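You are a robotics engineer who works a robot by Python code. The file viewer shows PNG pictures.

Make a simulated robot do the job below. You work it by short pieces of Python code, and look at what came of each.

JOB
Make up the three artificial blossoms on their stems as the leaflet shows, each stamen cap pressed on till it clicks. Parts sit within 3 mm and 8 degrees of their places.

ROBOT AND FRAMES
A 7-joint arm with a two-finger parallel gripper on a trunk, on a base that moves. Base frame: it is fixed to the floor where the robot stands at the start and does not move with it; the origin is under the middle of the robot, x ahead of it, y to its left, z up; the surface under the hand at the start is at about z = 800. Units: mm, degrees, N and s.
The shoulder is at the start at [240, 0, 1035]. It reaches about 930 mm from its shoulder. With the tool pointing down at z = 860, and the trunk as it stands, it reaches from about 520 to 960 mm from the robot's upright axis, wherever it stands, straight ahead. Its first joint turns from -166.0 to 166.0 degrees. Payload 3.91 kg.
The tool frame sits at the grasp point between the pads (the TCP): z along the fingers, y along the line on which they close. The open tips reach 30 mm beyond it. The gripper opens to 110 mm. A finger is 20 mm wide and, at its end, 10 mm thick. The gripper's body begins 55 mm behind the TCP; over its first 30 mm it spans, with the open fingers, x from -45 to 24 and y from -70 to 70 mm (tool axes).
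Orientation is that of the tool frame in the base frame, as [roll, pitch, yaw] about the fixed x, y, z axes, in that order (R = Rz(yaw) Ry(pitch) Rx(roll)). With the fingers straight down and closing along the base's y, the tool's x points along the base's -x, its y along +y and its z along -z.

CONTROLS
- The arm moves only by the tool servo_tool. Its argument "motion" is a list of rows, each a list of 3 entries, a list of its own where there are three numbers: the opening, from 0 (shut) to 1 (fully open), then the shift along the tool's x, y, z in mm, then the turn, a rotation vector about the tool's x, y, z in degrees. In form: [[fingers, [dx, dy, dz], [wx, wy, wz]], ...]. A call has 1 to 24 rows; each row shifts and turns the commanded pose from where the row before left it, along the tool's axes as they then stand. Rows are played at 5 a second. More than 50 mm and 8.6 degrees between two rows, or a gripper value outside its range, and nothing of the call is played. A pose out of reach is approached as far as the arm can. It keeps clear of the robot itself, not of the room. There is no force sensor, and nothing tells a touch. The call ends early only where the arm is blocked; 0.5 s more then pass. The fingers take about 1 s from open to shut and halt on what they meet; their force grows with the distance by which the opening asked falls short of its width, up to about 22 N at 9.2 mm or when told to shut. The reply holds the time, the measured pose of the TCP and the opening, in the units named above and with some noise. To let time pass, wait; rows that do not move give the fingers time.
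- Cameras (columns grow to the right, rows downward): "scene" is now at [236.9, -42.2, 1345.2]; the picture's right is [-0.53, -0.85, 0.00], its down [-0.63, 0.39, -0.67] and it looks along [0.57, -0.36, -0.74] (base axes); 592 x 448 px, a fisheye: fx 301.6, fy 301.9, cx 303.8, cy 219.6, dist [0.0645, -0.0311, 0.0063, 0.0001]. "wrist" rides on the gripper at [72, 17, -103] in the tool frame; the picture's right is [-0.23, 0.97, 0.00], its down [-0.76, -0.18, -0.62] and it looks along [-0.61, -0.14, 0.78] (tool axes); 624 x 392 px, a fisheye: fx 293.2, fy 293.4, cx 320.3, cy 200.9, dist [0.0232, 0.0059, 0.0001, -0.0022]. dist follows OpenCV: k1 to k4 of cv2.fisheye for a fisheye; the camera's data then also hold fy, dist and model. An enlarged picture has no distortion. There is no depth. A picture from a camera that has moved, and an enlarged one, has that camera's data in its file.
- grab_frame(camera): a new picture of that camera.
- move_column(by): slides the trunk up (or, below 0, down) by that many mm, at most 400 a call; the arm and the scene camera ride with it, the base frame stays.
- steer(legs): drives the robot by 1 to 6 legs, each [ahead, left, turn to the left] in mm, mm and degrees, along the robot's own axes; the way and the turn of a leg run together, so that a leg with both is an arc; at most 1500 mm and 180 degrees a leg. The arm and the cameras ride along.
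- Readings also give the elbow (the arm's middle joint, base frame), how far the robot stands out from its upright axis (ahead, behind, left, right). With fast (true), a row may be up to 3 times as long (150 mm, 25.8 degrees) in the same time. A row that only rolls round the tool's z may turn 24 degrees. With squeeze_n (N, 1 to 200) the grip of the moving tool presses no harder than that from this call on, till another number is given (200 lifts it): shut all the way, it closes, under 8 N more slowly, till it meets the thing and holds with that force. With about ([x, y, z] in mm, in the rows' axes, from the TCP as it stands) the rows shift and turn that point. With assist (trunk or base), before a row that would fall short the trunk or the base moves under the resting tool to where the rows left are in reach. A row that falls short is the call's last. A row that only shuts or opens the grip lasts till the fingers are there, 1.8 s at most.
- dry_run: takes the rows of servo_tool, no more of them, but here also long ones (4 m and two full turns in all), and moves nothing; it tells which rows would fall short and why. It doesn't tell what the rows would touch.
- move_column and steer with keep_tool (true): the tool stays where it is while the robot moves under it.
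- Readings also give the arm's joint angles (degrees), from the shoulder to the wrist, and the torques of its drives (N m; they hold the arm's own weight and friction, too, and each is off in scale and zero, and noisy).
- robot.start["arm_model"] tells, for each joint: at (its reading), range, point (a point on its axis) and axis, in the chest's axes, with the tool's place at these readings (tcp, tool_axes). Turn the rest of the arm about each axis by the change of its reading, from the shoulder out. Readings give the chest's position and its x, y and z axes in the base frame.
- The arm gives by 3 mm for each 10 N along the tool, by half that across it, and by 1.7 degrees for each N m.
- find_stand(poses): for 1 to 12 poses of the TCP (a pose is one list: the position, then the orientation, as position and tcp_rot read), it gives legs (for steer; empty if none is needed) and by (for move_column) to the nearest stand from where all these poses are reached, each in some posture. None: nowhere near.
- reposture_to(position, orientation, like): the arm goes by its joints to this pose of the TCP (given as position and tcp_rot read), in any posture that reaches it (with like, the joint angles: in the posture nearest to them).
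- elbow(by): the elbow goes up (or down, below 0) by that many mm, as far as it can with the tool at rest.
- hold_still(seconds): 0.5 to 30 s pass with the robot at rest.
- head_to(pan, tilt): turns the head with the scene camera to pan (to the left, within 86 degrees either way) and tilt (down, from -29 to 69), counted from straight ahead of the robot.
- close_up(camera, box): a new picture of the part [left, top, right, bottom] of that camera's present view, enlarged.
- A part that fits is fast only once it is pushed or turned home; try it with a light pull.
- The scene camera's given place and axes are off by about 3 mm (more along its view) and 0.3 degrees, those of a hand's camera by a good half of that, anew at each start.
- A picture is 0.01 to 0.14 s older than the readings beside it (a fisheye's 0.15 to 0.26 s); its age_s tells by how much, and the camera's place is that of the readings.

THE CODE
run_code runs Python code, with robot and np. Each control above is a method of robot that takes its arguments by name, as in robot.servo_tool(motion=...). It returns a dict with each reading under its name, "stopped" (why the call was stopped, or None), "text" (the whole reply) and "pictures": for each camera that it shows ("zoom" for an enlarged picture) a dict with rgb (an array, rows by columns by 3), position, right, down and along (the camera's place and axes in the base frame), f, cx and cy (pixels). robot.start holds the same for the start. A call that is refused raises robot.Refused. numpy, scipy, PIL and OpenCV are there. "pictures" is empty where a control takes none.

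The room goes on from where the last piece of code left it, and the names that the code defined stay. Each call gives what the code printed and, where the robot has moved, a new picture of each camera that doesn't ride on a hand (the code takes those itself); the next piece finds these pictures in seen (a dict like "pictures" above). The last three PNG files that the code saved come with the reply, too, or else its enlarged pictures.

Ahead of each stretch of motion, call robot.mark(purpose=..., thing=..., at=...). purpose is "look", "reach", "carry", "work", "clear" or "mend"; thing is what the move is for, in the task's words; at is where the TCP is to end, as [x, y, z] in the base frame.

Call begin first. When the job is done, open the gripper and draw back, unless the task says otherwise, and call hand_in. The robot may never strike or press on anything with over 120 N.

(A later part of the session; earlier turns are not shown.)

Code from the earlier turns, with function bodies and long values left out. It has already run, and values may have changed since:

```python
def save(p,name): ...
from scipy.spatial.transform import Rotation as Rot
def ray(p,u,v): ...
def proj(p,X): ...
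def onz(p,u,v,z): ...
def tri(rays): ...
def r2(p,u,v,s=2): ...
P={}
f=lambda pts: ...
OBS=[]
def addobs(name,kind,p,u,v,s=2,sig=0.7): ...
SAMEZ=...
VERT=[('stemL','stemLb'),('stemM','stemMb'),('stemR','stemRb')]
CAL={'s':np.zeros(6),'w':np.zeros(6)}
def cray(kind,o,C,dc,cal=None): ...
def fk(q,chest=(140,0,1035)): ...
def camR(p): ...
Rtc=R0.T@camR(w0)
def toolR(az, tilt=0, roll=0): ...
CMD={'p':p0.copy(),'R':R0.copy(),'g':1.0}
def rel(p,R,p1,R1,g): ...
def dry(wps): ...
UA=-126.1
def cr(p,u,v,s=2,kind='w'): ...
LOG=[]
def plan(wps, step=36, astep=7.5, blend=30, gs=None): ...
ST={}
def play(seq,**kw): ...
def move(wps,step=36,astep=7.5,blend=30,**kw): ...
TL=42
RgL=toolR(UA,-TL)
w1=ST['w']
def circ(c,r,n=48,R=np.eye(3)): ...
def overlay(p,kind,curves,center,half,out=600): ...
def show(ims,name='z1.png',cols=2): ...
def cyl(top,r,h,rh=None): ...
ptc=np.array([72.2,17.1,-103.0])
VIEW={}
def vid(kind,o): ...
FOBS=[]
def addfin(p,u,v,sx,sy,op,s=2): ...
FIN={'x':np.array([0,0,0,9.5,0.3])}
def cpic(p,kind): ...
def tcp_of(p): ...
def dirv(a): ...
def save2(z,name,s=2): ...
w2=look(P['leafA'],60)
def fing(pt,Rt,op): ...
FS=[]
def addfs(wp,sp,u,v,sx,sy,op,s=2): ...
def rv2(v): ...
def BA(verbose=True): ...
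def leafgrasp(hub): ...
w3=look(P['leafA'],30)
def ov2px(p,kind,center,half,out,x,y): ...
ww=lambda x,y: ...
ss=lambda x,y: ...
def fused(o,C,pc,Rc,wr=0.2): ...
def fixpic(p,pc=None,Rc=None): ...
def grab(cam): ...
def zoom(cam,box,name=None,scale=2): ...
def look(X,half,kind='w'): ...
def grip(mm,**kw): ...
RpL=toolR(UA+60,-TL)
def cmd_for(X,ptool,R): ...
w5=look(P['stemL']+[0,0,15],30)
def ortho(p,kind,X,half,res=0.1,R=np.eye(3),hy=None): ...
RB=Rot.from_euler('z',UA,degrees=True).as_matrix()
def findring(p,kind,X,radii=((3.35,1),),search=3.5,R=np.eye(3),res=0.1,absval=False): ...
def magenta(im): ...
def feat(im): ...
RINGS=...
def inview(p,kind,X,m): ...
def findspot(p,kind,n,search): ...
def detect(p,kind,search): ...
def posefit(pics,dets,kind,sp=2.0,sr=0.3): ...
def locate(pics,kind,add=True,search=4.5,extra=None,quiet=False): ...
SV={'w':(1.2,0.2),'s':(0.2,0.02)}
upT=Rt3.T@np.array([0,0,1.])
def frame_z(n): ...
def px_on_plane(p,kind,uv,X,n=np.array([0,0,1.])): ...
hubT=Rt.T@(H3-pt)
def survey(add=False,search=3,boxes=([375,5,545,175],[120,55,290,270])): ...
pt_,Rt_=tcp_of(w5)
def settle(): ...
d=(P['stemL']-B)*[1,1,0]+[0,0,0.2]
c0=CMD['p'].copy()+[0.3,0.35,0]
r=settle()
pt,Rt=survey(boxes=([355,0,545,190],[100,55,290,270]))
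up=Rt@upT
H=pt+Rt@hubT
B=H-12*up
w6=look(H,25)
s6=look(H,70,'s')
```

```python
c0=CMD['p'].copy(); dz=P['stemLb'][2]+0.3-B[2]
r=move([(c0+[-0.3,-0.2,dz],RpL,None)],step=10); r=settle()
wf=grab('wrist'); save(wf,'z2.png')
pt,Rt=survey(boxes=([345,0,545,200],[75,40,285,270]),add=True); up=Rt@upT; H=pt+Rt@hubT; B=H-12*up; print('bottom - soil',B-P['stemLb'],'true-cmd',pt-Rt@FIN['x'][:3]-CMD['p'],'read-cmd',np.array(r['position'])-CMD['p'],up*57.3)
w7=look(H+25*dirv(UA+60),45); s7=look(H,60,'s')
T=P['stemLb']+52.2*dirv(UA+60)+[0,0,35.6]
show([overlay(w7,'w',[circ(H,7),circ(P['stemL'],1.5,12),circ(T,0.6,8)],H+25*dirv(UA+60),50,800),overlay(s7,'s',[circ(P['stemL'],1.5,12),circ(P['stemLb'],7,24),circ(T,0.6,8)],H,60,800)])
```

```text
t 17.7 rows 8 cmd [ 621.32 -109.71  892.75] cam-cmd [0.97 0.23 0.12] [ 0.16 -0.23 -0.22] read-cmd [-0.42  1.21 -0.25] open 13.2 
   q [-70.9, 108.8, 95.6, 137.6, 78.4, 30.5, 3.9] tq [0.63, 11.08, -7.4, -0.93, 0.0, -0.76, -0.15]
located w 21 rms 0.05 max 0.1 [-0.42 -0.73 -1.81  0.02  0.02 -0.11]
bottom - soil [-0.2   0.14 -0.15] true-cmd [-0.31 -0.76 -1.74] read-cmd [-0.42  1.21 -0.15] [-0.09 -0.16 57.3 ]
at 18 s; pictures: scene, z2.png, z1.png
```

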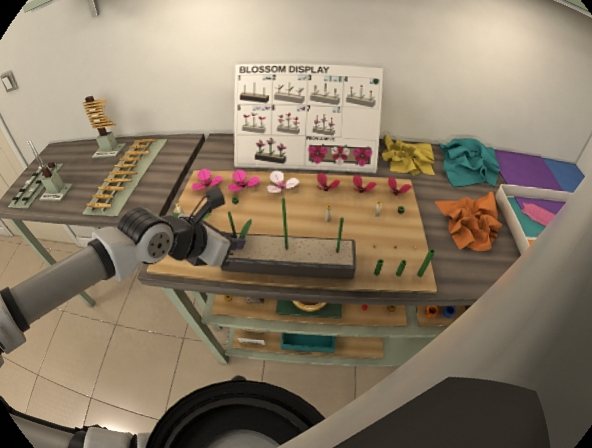

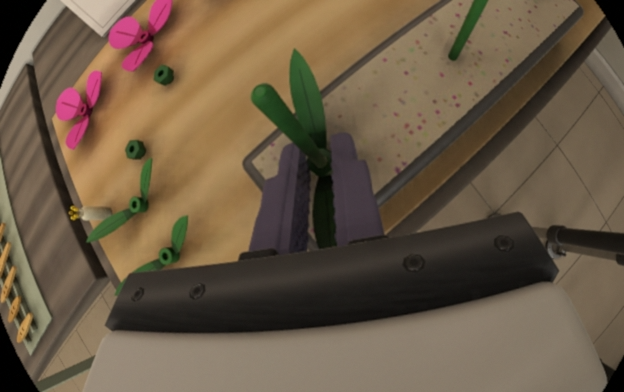

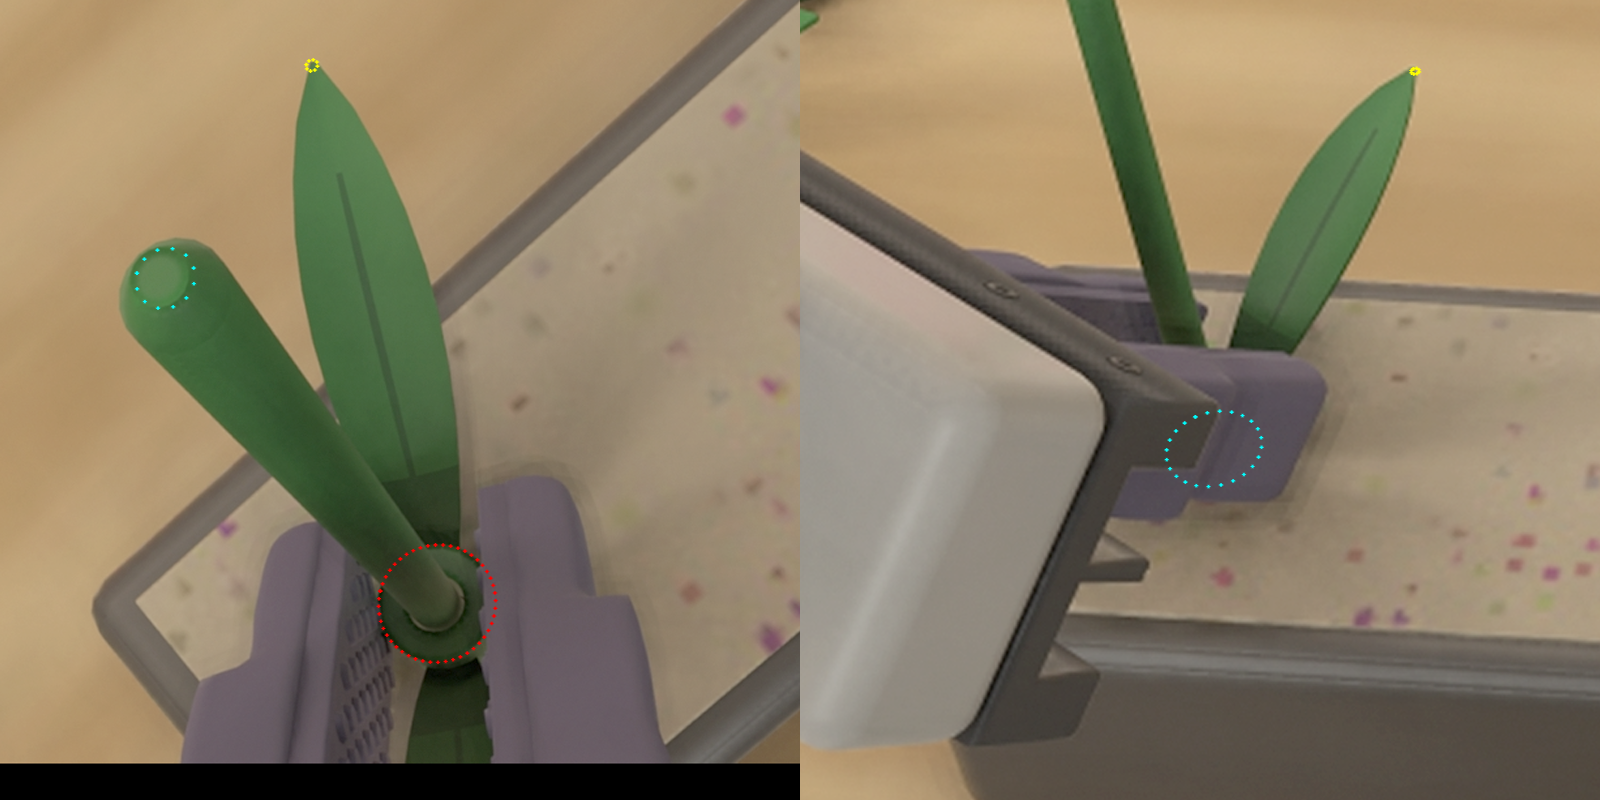

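```python
addobs('stemL','w',w7,*ov2px(w7,'w',H+25*dirv(UA+60),50,800,161.5,280.5),s=1)
STALE={vid('w',w['position']) for w in(w1,w2,w3,w5)}
def vsigma(v):
    if v in STALE: return [3]*3+[0.4]*3
    return [SV[v[0]][0]]*3+[SV[v[0]][1]]*3
def BA(verbose=True):
    cnt={}
    for o in OBS: cnt[o[0]]=cnt.get(o[0],0)+1
    names=sorted(n for n in cnt if cnt[n]>=2)
    ob=[o for o in OBS if cnt[o[0]]>=2]
    X0=np.array([P[n] if n in P else tri([cray(*o[1:5]) for o in ob if o[0]==n])[0] for n in names])
    ix={n:i for i,n in enumerate(names)}
    vs=list(dict.fromkeys(vid(o[1],o[2]) for o in ob)); vi=np.array([vs.index(vid(o[1],o[2])) for o in ob]); nv=len(vs)
    vsig=np.array([vsigma(v) for v in vs])
    oi=np.array([ix[o[0]] for o in ob]); isw=np.array([o[1]=='w' for o in ob])
    oo=np.array([o[2] for o in ob]); CC=np.array([o[3] for o in ob]); dd=np.array([o[4] for o in ob]); sg=np.array([o[5] for o in ob])
    e1=np.cross(dd,[0,1,0.01]); e1/=np.linalg.norm(e1,axis=1)[:,None]; e2=np.cross(dd,e1)
    dist=np.linalg.norm(X0[oi]-oo,axis=1); sgm=np.hypot(sg*dist,0.05)*np.array([2 if vs[i] in STALE else 1 for i in vi])
    fd=np.array([f[0] for f in FOBS]); fs=np.array([f[1:] for f in FOBS])
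    fs2=np.array([f[5:] for f in FS]); wo,wC,so,sC,sd_=[np.array([f[i] for f in FS]) for i in range(5)]
    wi=[vs.index(vid('w',o)) for o in wo]; si=[vs.index(vid('s',o)) for o in so]; fsg=np.array([0.6 if vs[i] in STALE else 0.2 for i in wi])[:,None]
    k0=17+6*nv
    GZ=[([ix[n] for n in g if n in ix],0.5 if 'tip' in g[0] or 'top' in g[0] else 0.1) for g in SAMEZ]
    def res(x,raw=False):
        X=x[k0:].reshape(-1,3); V=x[17:k0].reshape(-1,6)
        Rs=rv2(x[3:6]).as_matrix(); Rw=rv2(x[9:12]).as_matrix()
        t=np.where(isw[:,None],x[6:9],x[0:3])
        w_=X[oi]-oo-V[vi,:3]; w_=w_-np.cross(np.radians(V[vi,3:]),w_)
        q=np.einsum('nji,nj->ni',CC,w_)-t
        q=np.where(isw[:,None],q@Rw,q@Rs)
        q=q/np.linalg.norm(q,axis=1)[:,None]*dist[:,None]
        a=(q*e1).sum(1); b=(q*e2).sum(1)
        Ff=lambda f: (np.stack([f[:,0]*x[15],f[:,1]*(f[:,2]/2+x[16]),30+0*f[:,0]],1)+x[12:15]-ptc)@Rtc
        rf=np.cross((Ff(fs)-x[6:9])@Rw,fd)
        W=np.einsum('nij,nj->ni',wC,Ff(fs2)); W=W+np.cross(np.radians(V[wi,3:]),W)+wo+V[wi,:3]
        W=W-so-V[si,:3]; W=W-np.cross(np.radians(V[si,3:]),W)
        rs=np.cross((np.einsum('nji,nj->ni',sC,W)-x[0:3])@Rs,sd_)
        if raw: return np.hypot(a,b),np.r_[np.linalg.norm(rf,axis=1),np.linalg.norm(rs,axis=1)]
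        R=[a/sgm,b/sgm,x[0:3]/[3,3,5],x[3:6]/0.3,x[6:9]/[1.8,1.8,3],x[9:12]/0.2,(V/vsig).ravel(),rf.ravel()/0.15,(rs/fsg).ravel(),x[12:15]/[1,0.7,2],[(x[15]-9.7)/0.5,(x[16]-0.5)/0.7]]
        for g,sz in GZ:
            if len(g)>1: z=X[g,2]; R.append((z-z.mean())/sz)
        for a_,b_ in VERT: R.append((X[ix[a_],:2]-X[ix[b_],:2])/0.15)
        return np.concatenate(R)
    x=np.r_[CAL['s'],CAL['w'],FIN['x'],np.concatenate([VIEW.get(v,np.zeros(6)) for v in vs]),X0.ravel()]
    for it in range(4):
        r0=res(x)
        if it in(0,2): J=np.stack([(res(x+1e-4*np.eye(1,len(x),i)[0])-r0)/1e-4 for i in range(len(x))],1)
        for j in range(4):
            rl=r0 if j==0 else r0+J@dx
            w=(1+(rl/2)**2)**-0.5; Hs=J.T@(J*w[:,None]); dx=-np.linalg.solve(Hs,J.T@(w*r0))
        x=x+dx
    CAL['s']=x[:6]; CAL['w']=x[6:12]; FIN['x']=x[12:17]
    sd=np.sqrt(np.diag(np.linalg.inv(Hs))); rr,rf=res(x,True)
    print('cal',CAL,'chi',round(float((w*res(x)**2).sum()),1),len(ob)); print('fin',FIN['x'],rf)
    for i,v in enumerate(vs):
        VIEW[v]=x[17+6*i:23+6*i]
        if verbose is True or i>=nv-3: print([float(a) for a in v[1:]],VIEW[v])
    for n in names:
        P[n]=x[k0:].reshape(-1,3)[ix[n]]
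        if verbose is True or (verbose and any(v in n for v in verbose)): print(n,P[n],np.round(rr[oi==ix[n]],2))
SV={'w':(0.5,0.12),'s':(0.2,0.02)}
BA(['leafB','leafC','stem']); ST['V']=np.zeros(6)
def leafgrasp(hub): return cmd_for(hub+[0,0,-2.2]+4.3*dirv(UA),[0,0,30],RgL)
robot.mark(purpose='clear',thing='leaf pair on the left stem',at=(CMD['p']-RpL@[0,0,45]).tolist())
grip(26)
gB=leafgrasp(P['leafB']); c0=CMD['p'].copy(); back=c0-RpL@[0,0,45]+[0,0,18]
robot.mark(purpose='reach',thing='second leaf pair',at=gB.tolist())
r=move([(back,RpL,None),(back*0.35+0.65*gB+[0,0,62],toolR(UA+12,-TL),None),(gB+[0,0,50],RgL,None),(gB+[0,0,14],RgL,None)],step=30,blend=25); r=settle()
save(grab('wrist'),'z2.png')
```

```text
cal {'s': array([ 0.95, -3.92, -0.2 ,  0.12, -0.47, -0.2 ]), 'w': array([-0.24, -0.48,  1.11,  0.01, -0.02,  0.08])} chi 62.2 285
fin [-0.54  0.06 -0.5   9.57  0.88] [0.05 0.1  0.06 0.05 0.07 0.23 0.06 0.17 0.12 0.14 0.29 0.35 0.15 0.02 0.27]
[598.8, -105.7, 1117.2] [ 0.13 -0.05  0.19  0.03 -0.03 -0.02]
[599.4, -103.0, 1117.4] [-0.18  0.05 -0.01 -0.03 -0.03 -0.06]
[599.5, -102.8, 1017.7] [-0.03  0.02 -0.36  0.04  0.02 -0.07]
leafB [744.2  -31.84 822.23] [0.13 0.16 0.03 0.05 0.1  0.06 0.04 0.05 0.01]
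leafB_tipL [774.68  10.19 845.64] [0.24 0.13 0.09]
leafB_tipR [713.55 -74.08 845.83] [0.16 0.2  0.16 0.07 0.29]
leafC [788.67 -64.13 822.24] [0.18 0.05 0.02 0.05 0.1  0.04 0.03]
leafC_tipL [819.09 -22.08 845.83] [0.05 0.05 0.14]
leafC_tipR [ 758.17 -106.28  845.89] [0.24 0.2  0.18 0.29]
stemL [ 627.9  -123.88  959.46] [0.46 0.29 0.02]
stemLb [ 627.9  -123.88  860.34] [0.19 0.04 0.2 ]
stemM [ 568.07 -206.2   999.63] [0.35 0.23 0.11]
stemMb [ 568.07 -206.19  860.33] [0.16 0.24 0.17]
stemR [ 508.52 -288.48  959.46] [0.16 0.21]
stemRb [ 508.51 -288.49  860.34] [0.36 0.49 0.14]
t 19.0 rows 1 cmd [ 621.32 -109.71  892.75] cam-cmd [0.49 0.53 0.38] [ 0.18 -0.22 -0.21] read-cmd [-0.42  1.21 -0.15] open 26.4 
   q [-70.9, 108.9, 95.6, 137.6, 78.4, 30.5, 3.9] tq [0.37, 10.83, -7.33, -1.27, 0.03, -0.78, -0.16]
t 22.3 rows 14 cmd [753.11 -19.73 856.31] cam-cmd [-0.13  0.93  1.7 ] [-0.14 -0.01 -0.12] read-cmd [-1.01  0.53  1.39] open 26.4 
   q [-48.2, 84.7, 87.3, 78.8, 53.5, 95.0, 93.2] tq [0.0, 19.35, -8.69, 1.38, -0.67, -0.03, -0.18]
at 23 s; pictures: scene, z2.png
```

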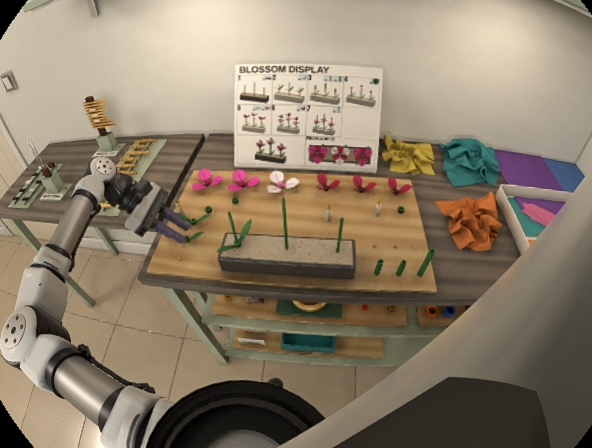

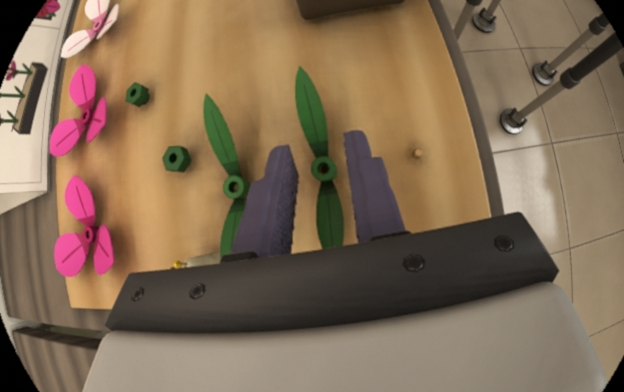

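```python
w8=zoom('wrist',[190,45,400,255],'z2.png'); w8l=zoom('wrist',[45,60,245,280])
locate([w8,w8l],'w',search=2.5)
s8=look(P['leafB']+[0,0,15],50,'s'); save2(s8,'z3.png'); locate([s8],'s',search=1.5)
pt,Rt=tcp_of(w8); print('tip centre - hub',RB.T@(pt+Rt@[0,0,30]-P['leafB']))
def leafcheck(st,sp=None):
    b=P['stem'+st+'b']; sp=look(b+[0,0,20],62,'s')
    cv=[np.array([b+52.2*dirv(UA+60+k+d)+[0,0,35.6] for d in(-8,-4,0,4,8)]) for k in(0,180)]
    return overlay(sp,'s',cv+[circ(b+[0,0,12],7,24)],b+[0,0,20],62,700)
show([leafcheck('L'),overlay(s8,'s',fing(pt,Rt,26.4)+cyl(P['leafB'],7,12,3.35),pt+Rt@[0,0,30],28,700)])
```

```text
located w 7 rms 0.16 max 0.27 [-0.51  0.06  1.76  0.11  0.18  0.14]
located s 2 rms 0.01 max 0.01 [-0.04  0.    0.01 -0.03 -0.01  0.03]
tip centre - hub [ 4.59 -1.02 13.85]
at 23 s; pictures: z2.png, z3.png, z1.png
```

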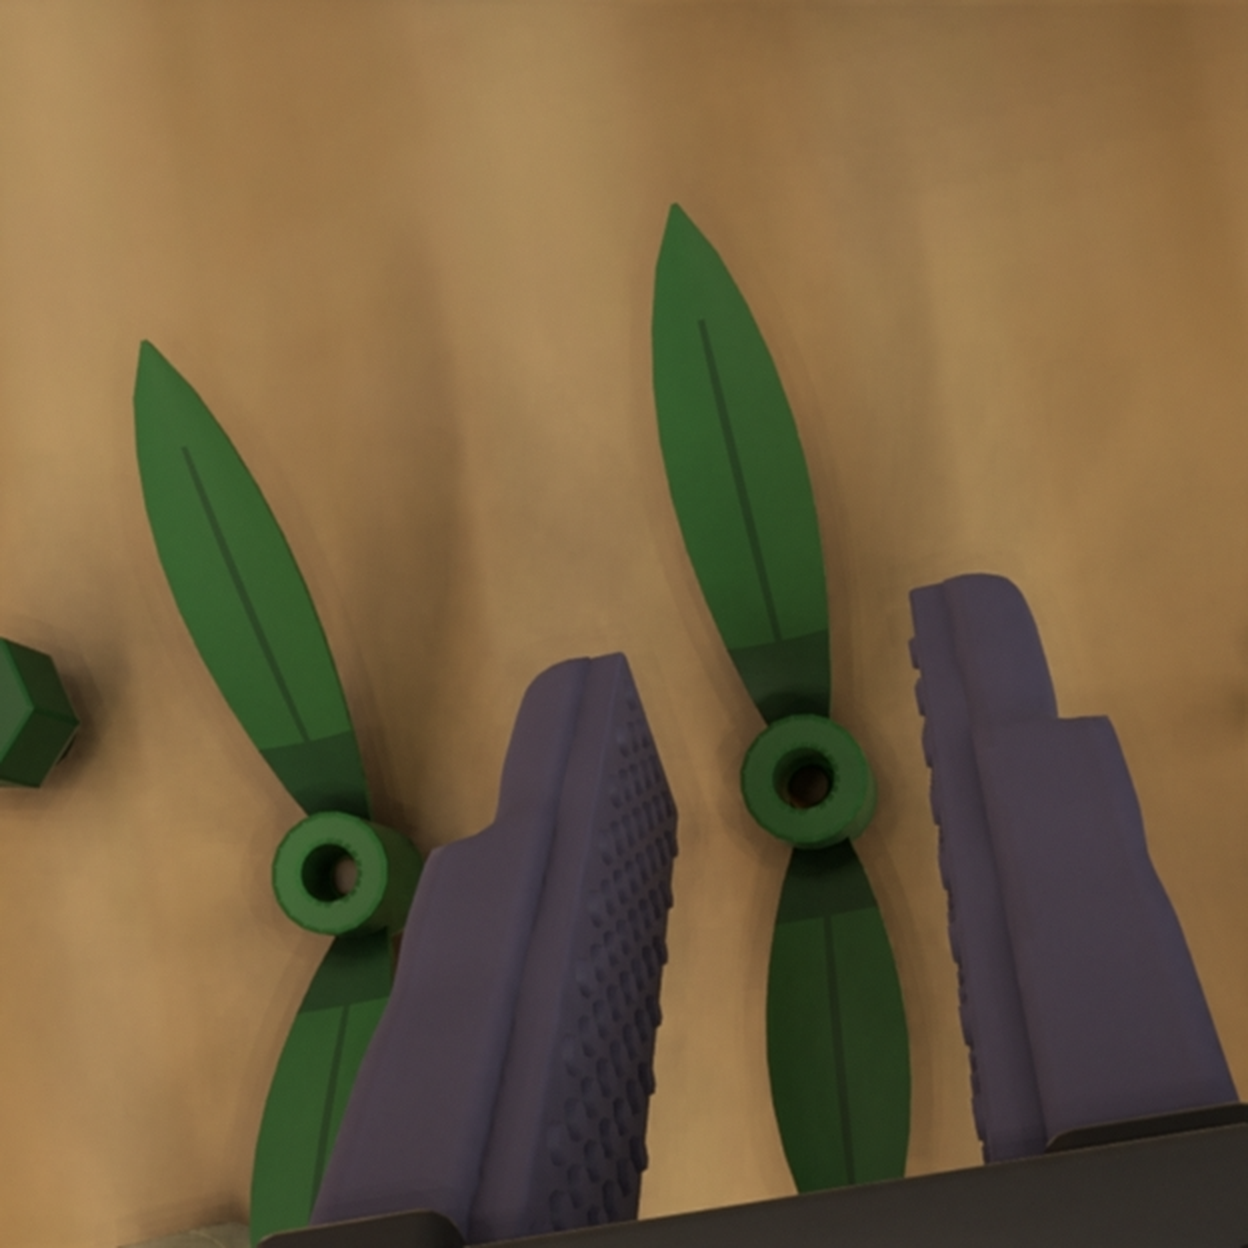

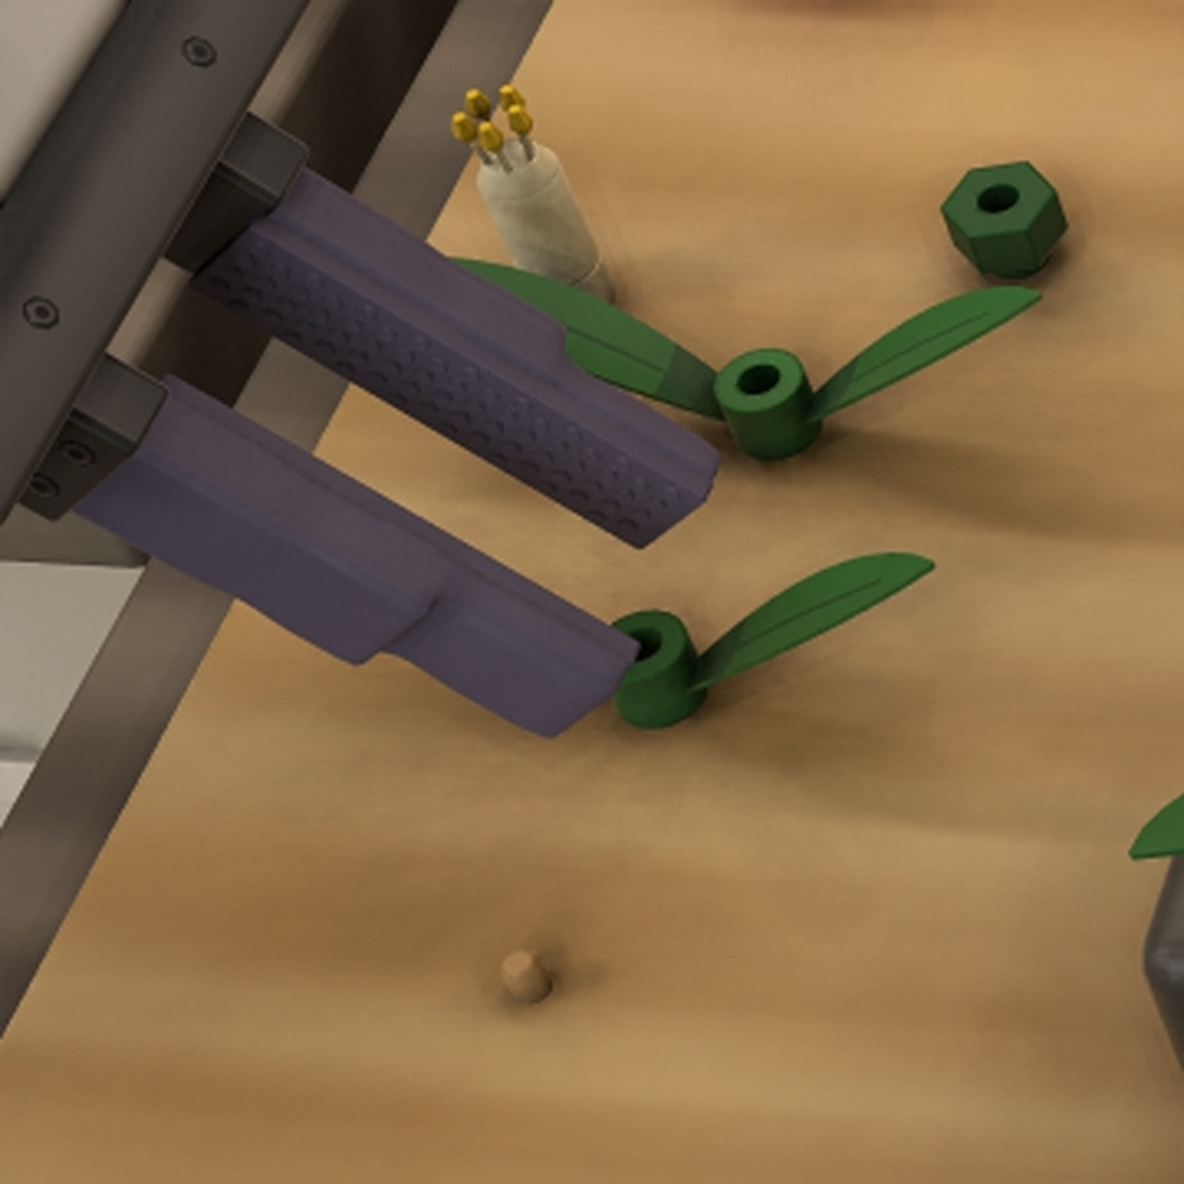

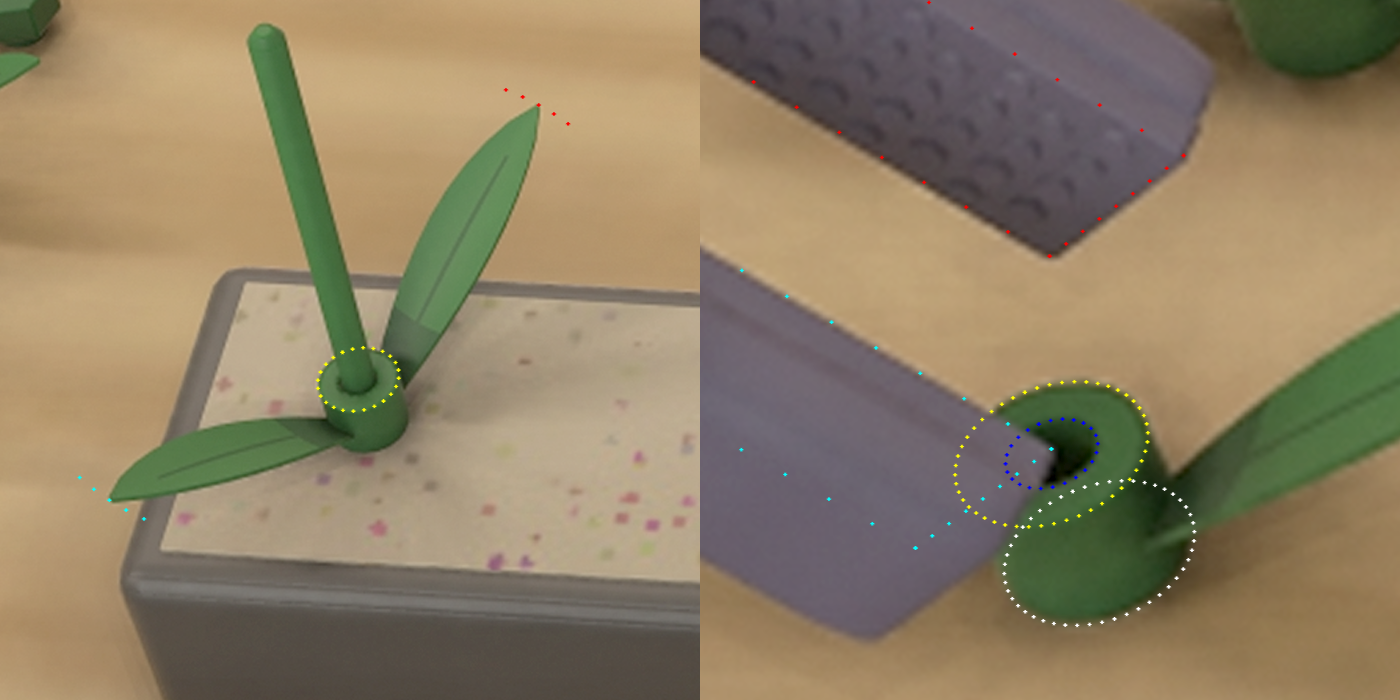

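```python
addfs(w8,s8,640,548,-1,-1,26.4); addfs(w8,s8,708,497,1,-1,26.4); addfs(w8,s8,638,645,1,1,26.4)
addobs('leafB_tipR','w',w8,675,203); addobs('leafC_tipR','w',w8,145,339); addobs('leafB_tipR','s',s8,935,565); addobs('leafC_tipR','s',s8,1042,295); addobs('cap1top','s',s8,492,113,sig=1.5)
addfin(w8,622,653,1,-1,26.4); addfin(w8,678,813,-1,-1,26.4); addfin(w8,910,592,1,1,26.4)
BA(['leafB','leafC','cap1'])
pt,Rt=tcp_of(w8)
d=P['leafB']+[0,0,-2.0]+4.3*dirv(UA)-(pt+Rt@[0,0,30]); print(d)
r=move([(CMD['p']+d,RgL,None)],step=12); r=settle()
pt,Rt=survey(boxes=([190,45,400,255],[45,60,245,280]),add=True)
e=RB.T@(pt+Rt@[0,0,30]-P['leafB']); print('tip centre - hub',e)
assert abs(e[1])<0.8 and -4<e[2]<-0.5
hubT=Rt.T@(P['leafB']-pt); upT=Rt.T@np.array([0,0,1.]); RINGS.pop('leafB')
r=grip(0,squeeze_n=12)
tgt=cmd_for(P['stemM']+[0,0,12+5],hubT,RpL)
robot.mark(purpose='carry',thing='leaf pair to the middle stem',at=(tgt-[0,0,144]).tolist())
c0=CMD['p'].copy()
mid=c0+(tgt-c0)*0.5; mid[2]=tgt[2]+10
r=move([(c0+[0,0,50],RgL,None),(mid,toolR(UA+38,-TL),None),(tgt+[0,0,8],RpL,None),(tgt,RpL,None)],step=34,blend=35); r=settle()
save(grab('wrist'),'z2.png')
pt,Rt=survey(boxes=([345,0,545,200],[130,0,290,160],[130,130,290,290],[350,120,460,230]),add=True); up=Rt@upT; H=pt+Rt@hubT; B=H-12*up; print('bottom - tip',B-P['stemM'],'true-cmd',pt-Rt@FIN['x'][:3]-CMD['p'],up*57.3)
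w6=look(H,16); S=P['stemM']
show([overlay(w6,'w',[circ(H,3.35,24),circ(B,3.35,24),circ(S-[0,0,2],3,24),circ(H,7),circ(S,1.5,12)],H,12,800)],cols=1)
```

```text
cal {'s': array([ 1.09, -3.6 , -0.77,  0.13, -0.44, -0.19]), 'w': array([-0.19, -0.65,  1.08,  0.02, -0.02,  0.08])} chi 83.5 298
fin [-0.46  0.12 -0.26  9.56  0.93] [0.06 0.07 0.06 0.02 0.09 0.26 0.08 0.14 0.14 0.13 0.07 0.2  0.1  0.36 0.35 0.09 0.07 0.27 0.08 0.48 0.31]
[599.5, -102.8, 1017.7] [ 0.01 -0.02 -0.76  0.03  0.01 -0.1 ]
[748.2, 2.8, 981.5] [-0.16  0.25  0.76  0.02  0.06  0.05]
[236.9, -42.2, 1344.7] [ 0.01  0.02  0.01 -0.   -0.    0.  ]
cap1top [835.36 -44.45 852.83] [0.19 0.34 0.11 0.34]
leafB [744.68 -32.06 821.38] [0.19 0.2  0.08 0.08 0.05 0.03 0.11 0.03 0.08 0.14]
leafB_tipL [775.16  10.06 844.87] [0.24 0.13 0.1 ]
leafB_tipR [713.92 -74.31 844.99] [0.16 0.19 0.25 0.07 0.3  0.02 0.08]
leafC [789.11 -64.36 821.42] [0.21 0.03 0.07 0.01 0.09 0.08 0.06 0.26 0.05]
leafC_tipL [819.66 -22.28 845.04] [0.05 0.05 0.13]
leafC_tipR [ 758.48 -106.67  845.15] [0.17 0.27 0.15 0.3  0.02 0.11]
[  1.04  -0.4  -15.62]
t 23.8 rows 3 cmd [754.16 -20.13 840.69] cam-cmd [-0.03  0.46 -0.8 ] [-0.17  0.01  0.07] read-cmd [ 0.94  0.93 -1.69] open 26.4 
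   q [-48.0, 83.8, 89.2, 78.2, 54.2, 93.6, 94.7] tq [0.17, 19.48, -9.06, 0.81, -0.71, 0.15, -0.13]
located w 7 rms 0.1 max 0.14 [ 0.    0.84 -0.36 -0.    0.14  0.04]
tip centre - hub [ 3.85 -0.26 -3.46]
t 25.7 rows 1 cmd [754.16 -20.13 840.69] cam-cmd [ 0.04  0.6  -0.4 ] [-0.15 -0.02  0.06] read-cmd [ 1.04  1.13 -1.19] open 13.4 
   q [-48.0, 83.9, 89.2, 78.2, 54.2, 93.7, 94.7] tq [0.38, 18.8, -8.73, 1.13, -0.68, 0.08, -0.17]
t 28.7 rows 13 cmd [ 561.52 -192.26 1035.18] cam-cmd [-1.54 -1.01  0.13] [-0.12  0.09 -0.28] read-cmd [-0.32 -2.14 -0.78] open 13.4 
   q [-64.8, 113.6, 66.5, 139.8, 69.0, 45.2, -17.6] tq [-0.27, 8.73, -6.32, -4.47, 0.07, -0.74, -0.1]
located w 30 rms 0.2 max 0.68 [ 0.55 -0.62 -0.99 -0.17  0.12 -0.07]
bottom - tip [-0.04 -1.34  4.09] true-cmd [ 0.09 -1.24 -0.95] [ 0.15  0.07 57.3 ]
at 29 s; pictures: scene, z2.png, z1.png
```

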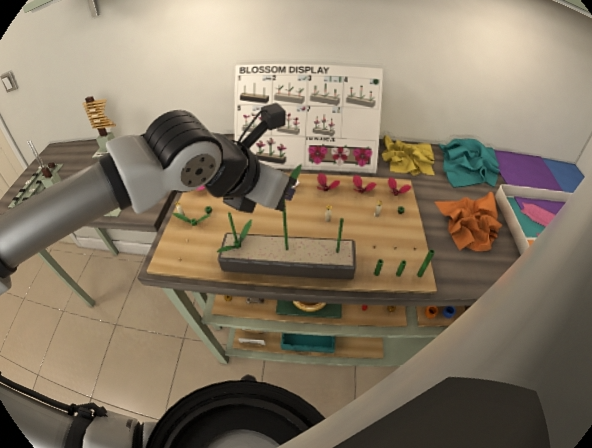

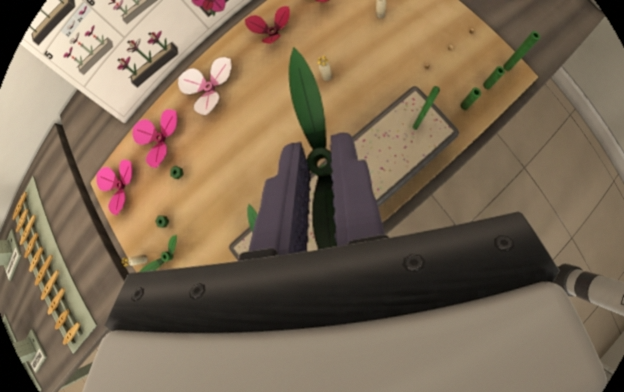

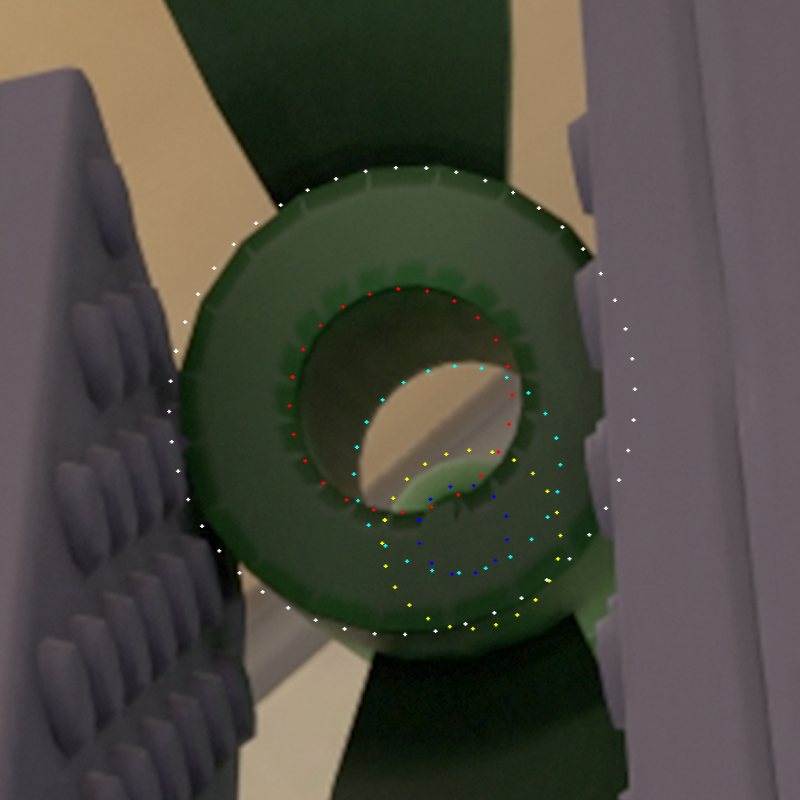

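```python
H3=px_on_plane(w6,'w',ov2px(w6,'w',H,12,800,410,399),H,up); hubT=Rt.T@(H3-pt); B=H3-12*up
d=(P['stemM']-B)*[1,1,0]+0.15*dirv(UA+240); print(d)
c0=CMD['p'].copy()+d; dz=P['stemMb'][2]+0.8-B[2]
def thread(c0,R,first,dz,slow=4,fast=12):
    # side correction first, a slow entry, then a steady slide
    zs=[-min(1.0,first*0.3)]; 
    while zs[-1]>-(first+7) and zs[-1]-slow>dz: zs.append(zs[-1]-slow)
    v=slow
    while zs[-1]>dz+1e-6:
        rem=zs[-1]-dz; v=min(v*1.6,fast,max(rem*0.6,3)); zs.append(max(dz,zs[-1]-v))
    return [(c0+[0,0,z],R,CMD['g']) for z in [zs[0]*0.3]+zs]
print(dry([(c0+[0,0,dz],RpL)]))
r=play(thread(c0,RpL,4,dz)); r=settle()
save(grab('wrist'),'z2.png')
pt,Rt=survey(boxes=([345,0,560,215],[60,0,285,225]),add=True); up=Rt@upT; H=pt+Rt@hubT; B=H-12*up; print('bottom - soil',B-P['stemMb'],'true-cmd',pt-Rt@FIN['x'][:3]-CMD['p'],up*57.3)
w7=look(H+25*dirv(UA+60),45)
T=P['stemMb']+52.2*dirv(UA+60)+[0,0,35.6]
show([overlay(w7,'w',[circ(H,7),circ(T,0.6,8)],H+25*dirv(UA+60),50,700),leafcheck('M')])
```

```text
[0.27 1.57 0.  ]
every row is in reach
t 33.2 rows 18 cmd [ 561.79 -190.69  892.36] cam-cmd [-0.55  0.09  1.51] [ 0.17 -0.15  0.06] read-cmd [-0.69 -0.21  1.04] open 13.4 
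   q [-59.3, 105.2, 92.3, 146.7, 105.5, 38.1, -33.0] tq [0.51, 10.04, -6.88, -1.11, 0.4, -0.63, -0.19]
located w 19 rms 0.07 max 0.14 [ 0.34 -0.96 -0.09  0.03  0.08  0.16]
bottom - soil [0.16 0.68 1.9 ] true-cmd [ 0.14 -0.89  0.22] [ 0.01 -0.24 57.3 ]
at 34 s; pictures: scene, z2.png, z1.png
```

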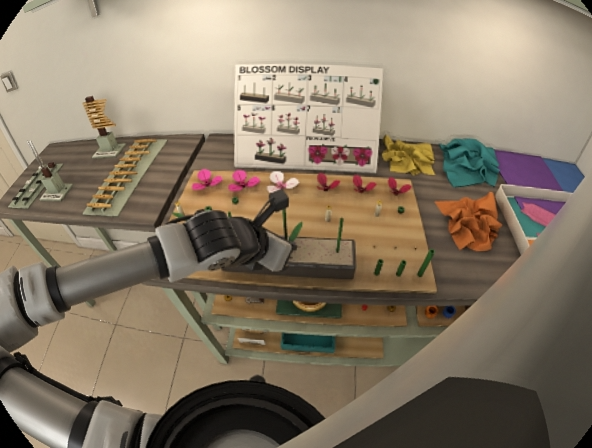

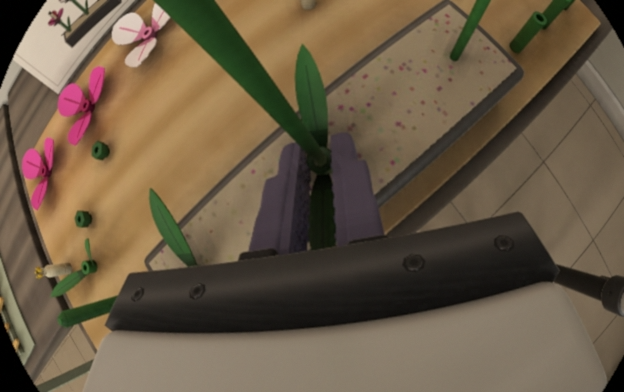

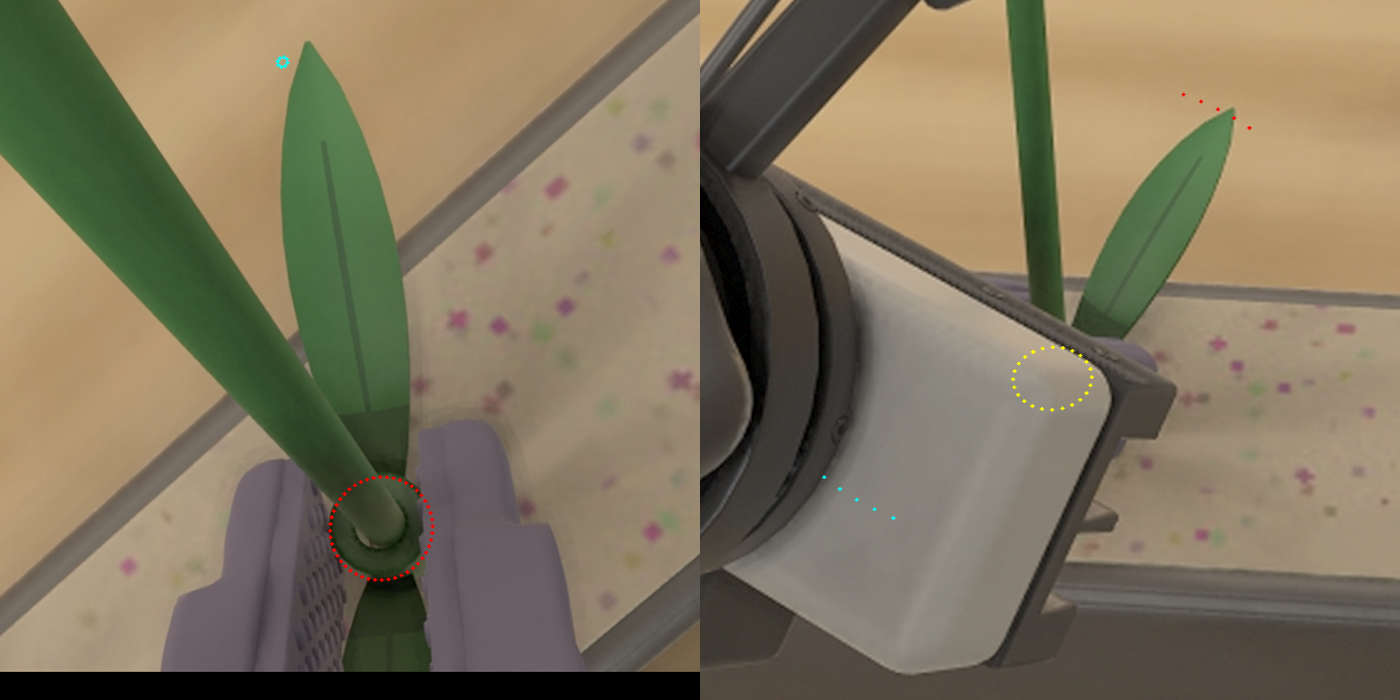

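```python
uv=ov2px(w7,'w',H+25*dirv(UA+60),50,700,308,41)
Tp=px_on_plane(w7,'w',uv,B+[0,0,35.6]); v=RB.T@(Tp-B); ang=np.degrees(np.arctan2(v[1],v[0])); print(v,ang)
Rz=lambda a: Rot.from_euler('z',a,degrees=True).as_matrix()
da=60-ang
piv=CMD['p']+(B-(pt-Rt@FIN['x'][:3]))
pn=piv+Rz(da)@(CMD['p']-piv)+(P['stemMb']-B)*[0.6,0.6,0.75]; Rn=Rz(da)@CMD['R']
t=dry([(pn,Rn)]); print(t)
if t.startswith('every'):
    r=move([(pn,Rn,None)],step=3,astep=2); r=settle()
    pt,Rt=survey(boxes=([345,0,560,215],[60,0,285,225])); up=Rt@upT; H=pt+Rt@hubT; B=H-12*up; print('bottom - soil',B-P['stemMb'])
    w7=look(H+25*dirv(UA+60),45)
    show([overlay(w7,'w',[circ(H,7),circ(T,0.6,8)],H+25*dirv(UA+60),50,700),leafcheck('M')])
```

```text
[30.08 43.93 35.6 ] 55.603834064466184
would fall short: row 1 (row 1: joint 4 at its end (1 is at the shoulder); short by 3.0 mm and 3.0 degrees; the last pose is in reach with the trunk moved by -100.0 mm; with assist the robot looks for a place from which the rows are in reach)
at 34 s; pictures: scene
```

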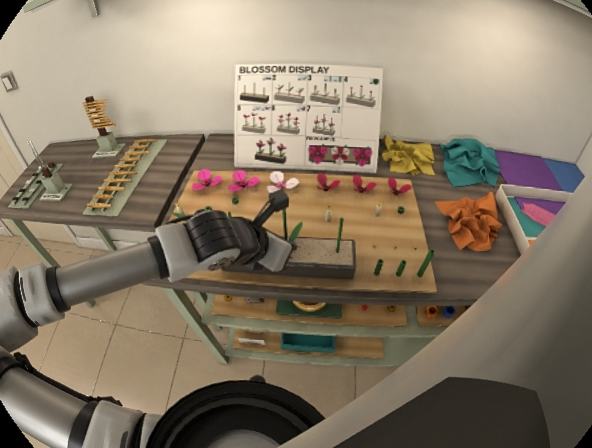

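```python
for da in(2.0,1.5,1.0,0.5,0):
    pn=piv+Rz(da)@(CMD['p']-piv)+(P['stemMb']-B)*[0.6,0.6,0.75]; Rn=Rz(da)@CMD['R']
    t=dry([(pn,Rn)]); print(da,t[:60])
    if t.startswith('every'): break
r=move([(pn,Rn,None)],step=3,astep=2)
robot.mark(purpose='clear',thing='leaf pair on the middle stem',at=(CMD['p']-RpL@[0,0,45]).tolist())
grip(26); r=settle()
pt,Rt=survey(boxes=([345,0,560,215],[60,0,285,225]))
Hs=P['stemMb']+[0,0,12]
w7=look(Hs+25*dirv(UA+60),45)
arc=np.array([P['stemMb']+52.2*dirv(UA+60+d)+[0,0,35.6] for d in(-8,-4,0,4,8)])
show([overlay(w7,'w',[circ(Hs,7),arc],Hs+25*dirv(UA+60),50,700),leafcheck('M')])
TC=30; RgC=toolR(UA,-TC); RpC=toolR(UA+60,-TC)
gC=cmd_for(P['leafC']+[0,0,-3.5]+3.0*dirv(UA),[0,0,30],RgC)
c0=CMD['p'].copy()
for back in(c0-RpL@[0,0,45]+[0,0,18], c0-RpL@[0,0,30]+[0,0,25], c0+[0,0,40]+22*dirv(UA+240)): print(dry([(back,CMD['R'])]))
print(RB.T@(P['cap1top']-P['leafC']))
```

```text
2.0 every row is in reach
t 34.4 rows 3 cmd [ 561.19 -191.33  890.93] cam-cmd [0.31 0.07 0.71] [ 0.05  0.24 -0.83] read-cmd [-0.29 -0.97  0.07] open 13.4 
   q [-59.1, 104.7, 92.5, 146.8, 106.8, 38.7, -34.9] tq [-0.43, 10.52, -6.84, -3.27, 0.82, -0.23, -0.16]
t 35.3 rows 1 cmd [ 561.19 -191.33  890.93] cam-cmd [1.49 0.25 0.78] [ 0.15  0.27 -0.42] read-cmd [2.61 0.23 0.37] open 26.4 
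   q [-59.0, 104.6, 92.5, 146.8, 107.2, 39.0, -35.5] tq [0.32, 10.88, -7.18, -0.34, 0.24, -0.68, -0.15]
located w 19 rms 0.07 max 0.15 [ 2.47  0.34 -0.   -0.13  0.2  -0.19]
would fall short: row 1 (row 1: joint 4 at its end (1 is at the shoulder); short by 51.0 mm and 0.0 degrees; the last pose is in reach with the trunk moved by -50.0 mm; with assist the robot looks for a place from which the rows are in reach)
would fall short: row 1 (row 1: joint 4 at its end (1 is at the shoulder); short by 35.0 mm and 0.0 degrees; the last pose is in reach with the trunk moved by -50.0 mm; with assist the robot looks for a place from which the rows are in reach)
would fall short: row 1 (row 1: joint 4 at its end (1 is at the shoulder); short by 35.0 mm and 0.0 degrees; the last pose is in reach with the trunk moved by -50.0 mm; with assist the robot looks for a place from which the rows are in reach)
[-43.34  25.64  31.41]
at 36 s; pictures: scene, z1.png
```

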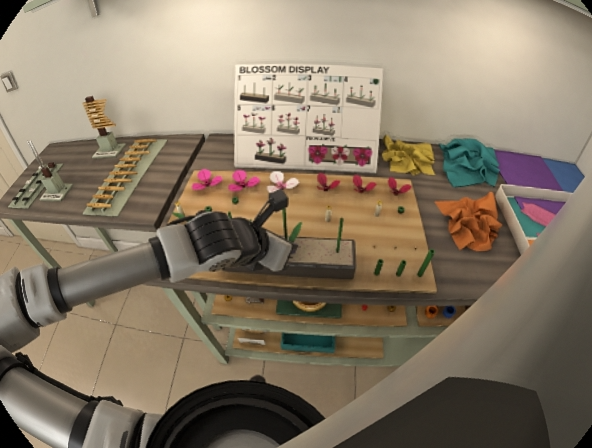

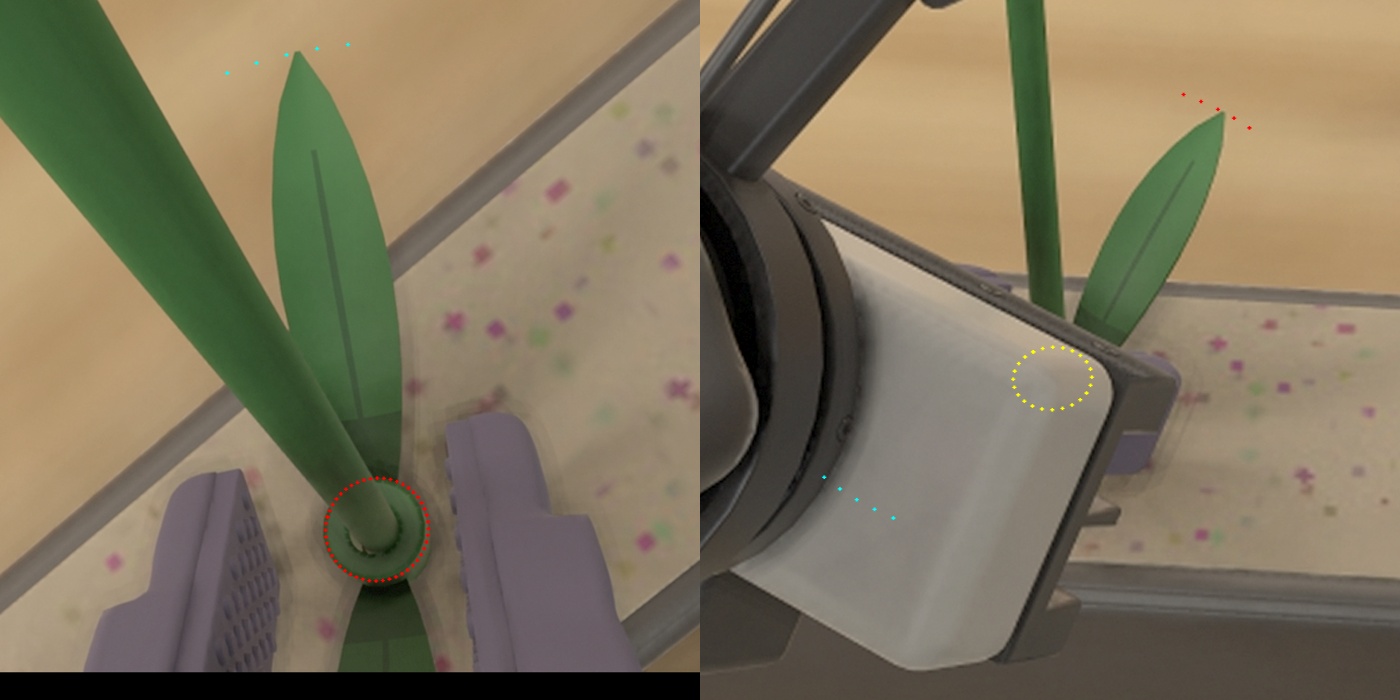

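```python
gC=cmd_for(P['leafC']+[0,0,-4.0]+5.0*dirv(UA),[0,0,30],RgC)
c0=CMD['p'].copy()
wps=[(c0+[0,0,70],RpL,None),(c0+[0,0,128]+22*dirv(UA+240),toolR(UA+50,-38),None),(gC*0.7+c0*0.3+[0,0,165],toolR(UA+15,-32),23),(gC+[0,0,70],RgC,23),(gC+[0,0,14],RgC,23)]
print(dry([w[:2] for w in wps]))
tg=cmd_for(P['stemR']+[0,0,17],[-2.2,0,23.8],RpC)
print(dry([w[:2] for w in wps]+[(gC+[0,0,200],RgC),(tg+[0,0,50],RpC),(tg-[0,0,105],RpC),(tg-[0,0,105]+10*dirv(UA+240),RpC)]))
robot.mark(purpose='reach',thing='third leaf pair',at=gC.tolist())
r=move(wps,step=34,blend=30); r=settle()
save(grab('wrist'),'z2.png')
ST['V']=np.zeros(6)
pt,Rt=survey(boxes=([200,35,400,235],[45,40,265,260]),add=True)
print('tip centre - hub',RB.T@(pt+Rt@[0,0,30]-P['leafC']),'true-cmd',pt-Rt@FIN['x'][:3]-CMD['p'])
s8=look(P['leafC']+[0,0,15],60,'s')
show([leafcheck('M'),overlay(s8,'s',fing(pt,Rt,r['opening'])+cyl(P['leafC'],7,12,3.35),pt+Rt@[0,0,20],50,700)])
```

```text
every row is in reach
every row is in reach
t 39.6 rows 17 cmd [794.79 -56.78 857.4 ] cam-cmd [ 4.58 -1.31  0.99] [ 0.06  0.3  -0.73] read-cmd [ 4.41 -1.72  0.2 ] open 23.9 
   q [-38.2, 85.3, 83.6, 72.6, 66.0, 95.9, 90.0] tq [0.78, 20.22, -8.45, 1.09, -0.49, -0.11, -0.21]
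located w 6 rms 0.08 max 0.13 [ 3.15 -1.74  0.33  0.25  0.02 -0.33]
tip centre - hub [ 3.95  3.95 10.56] true-cmd [ 3.97 -1.69  0.6 ]
at 40 s; pictures: scene, z2.png, z1.png
```

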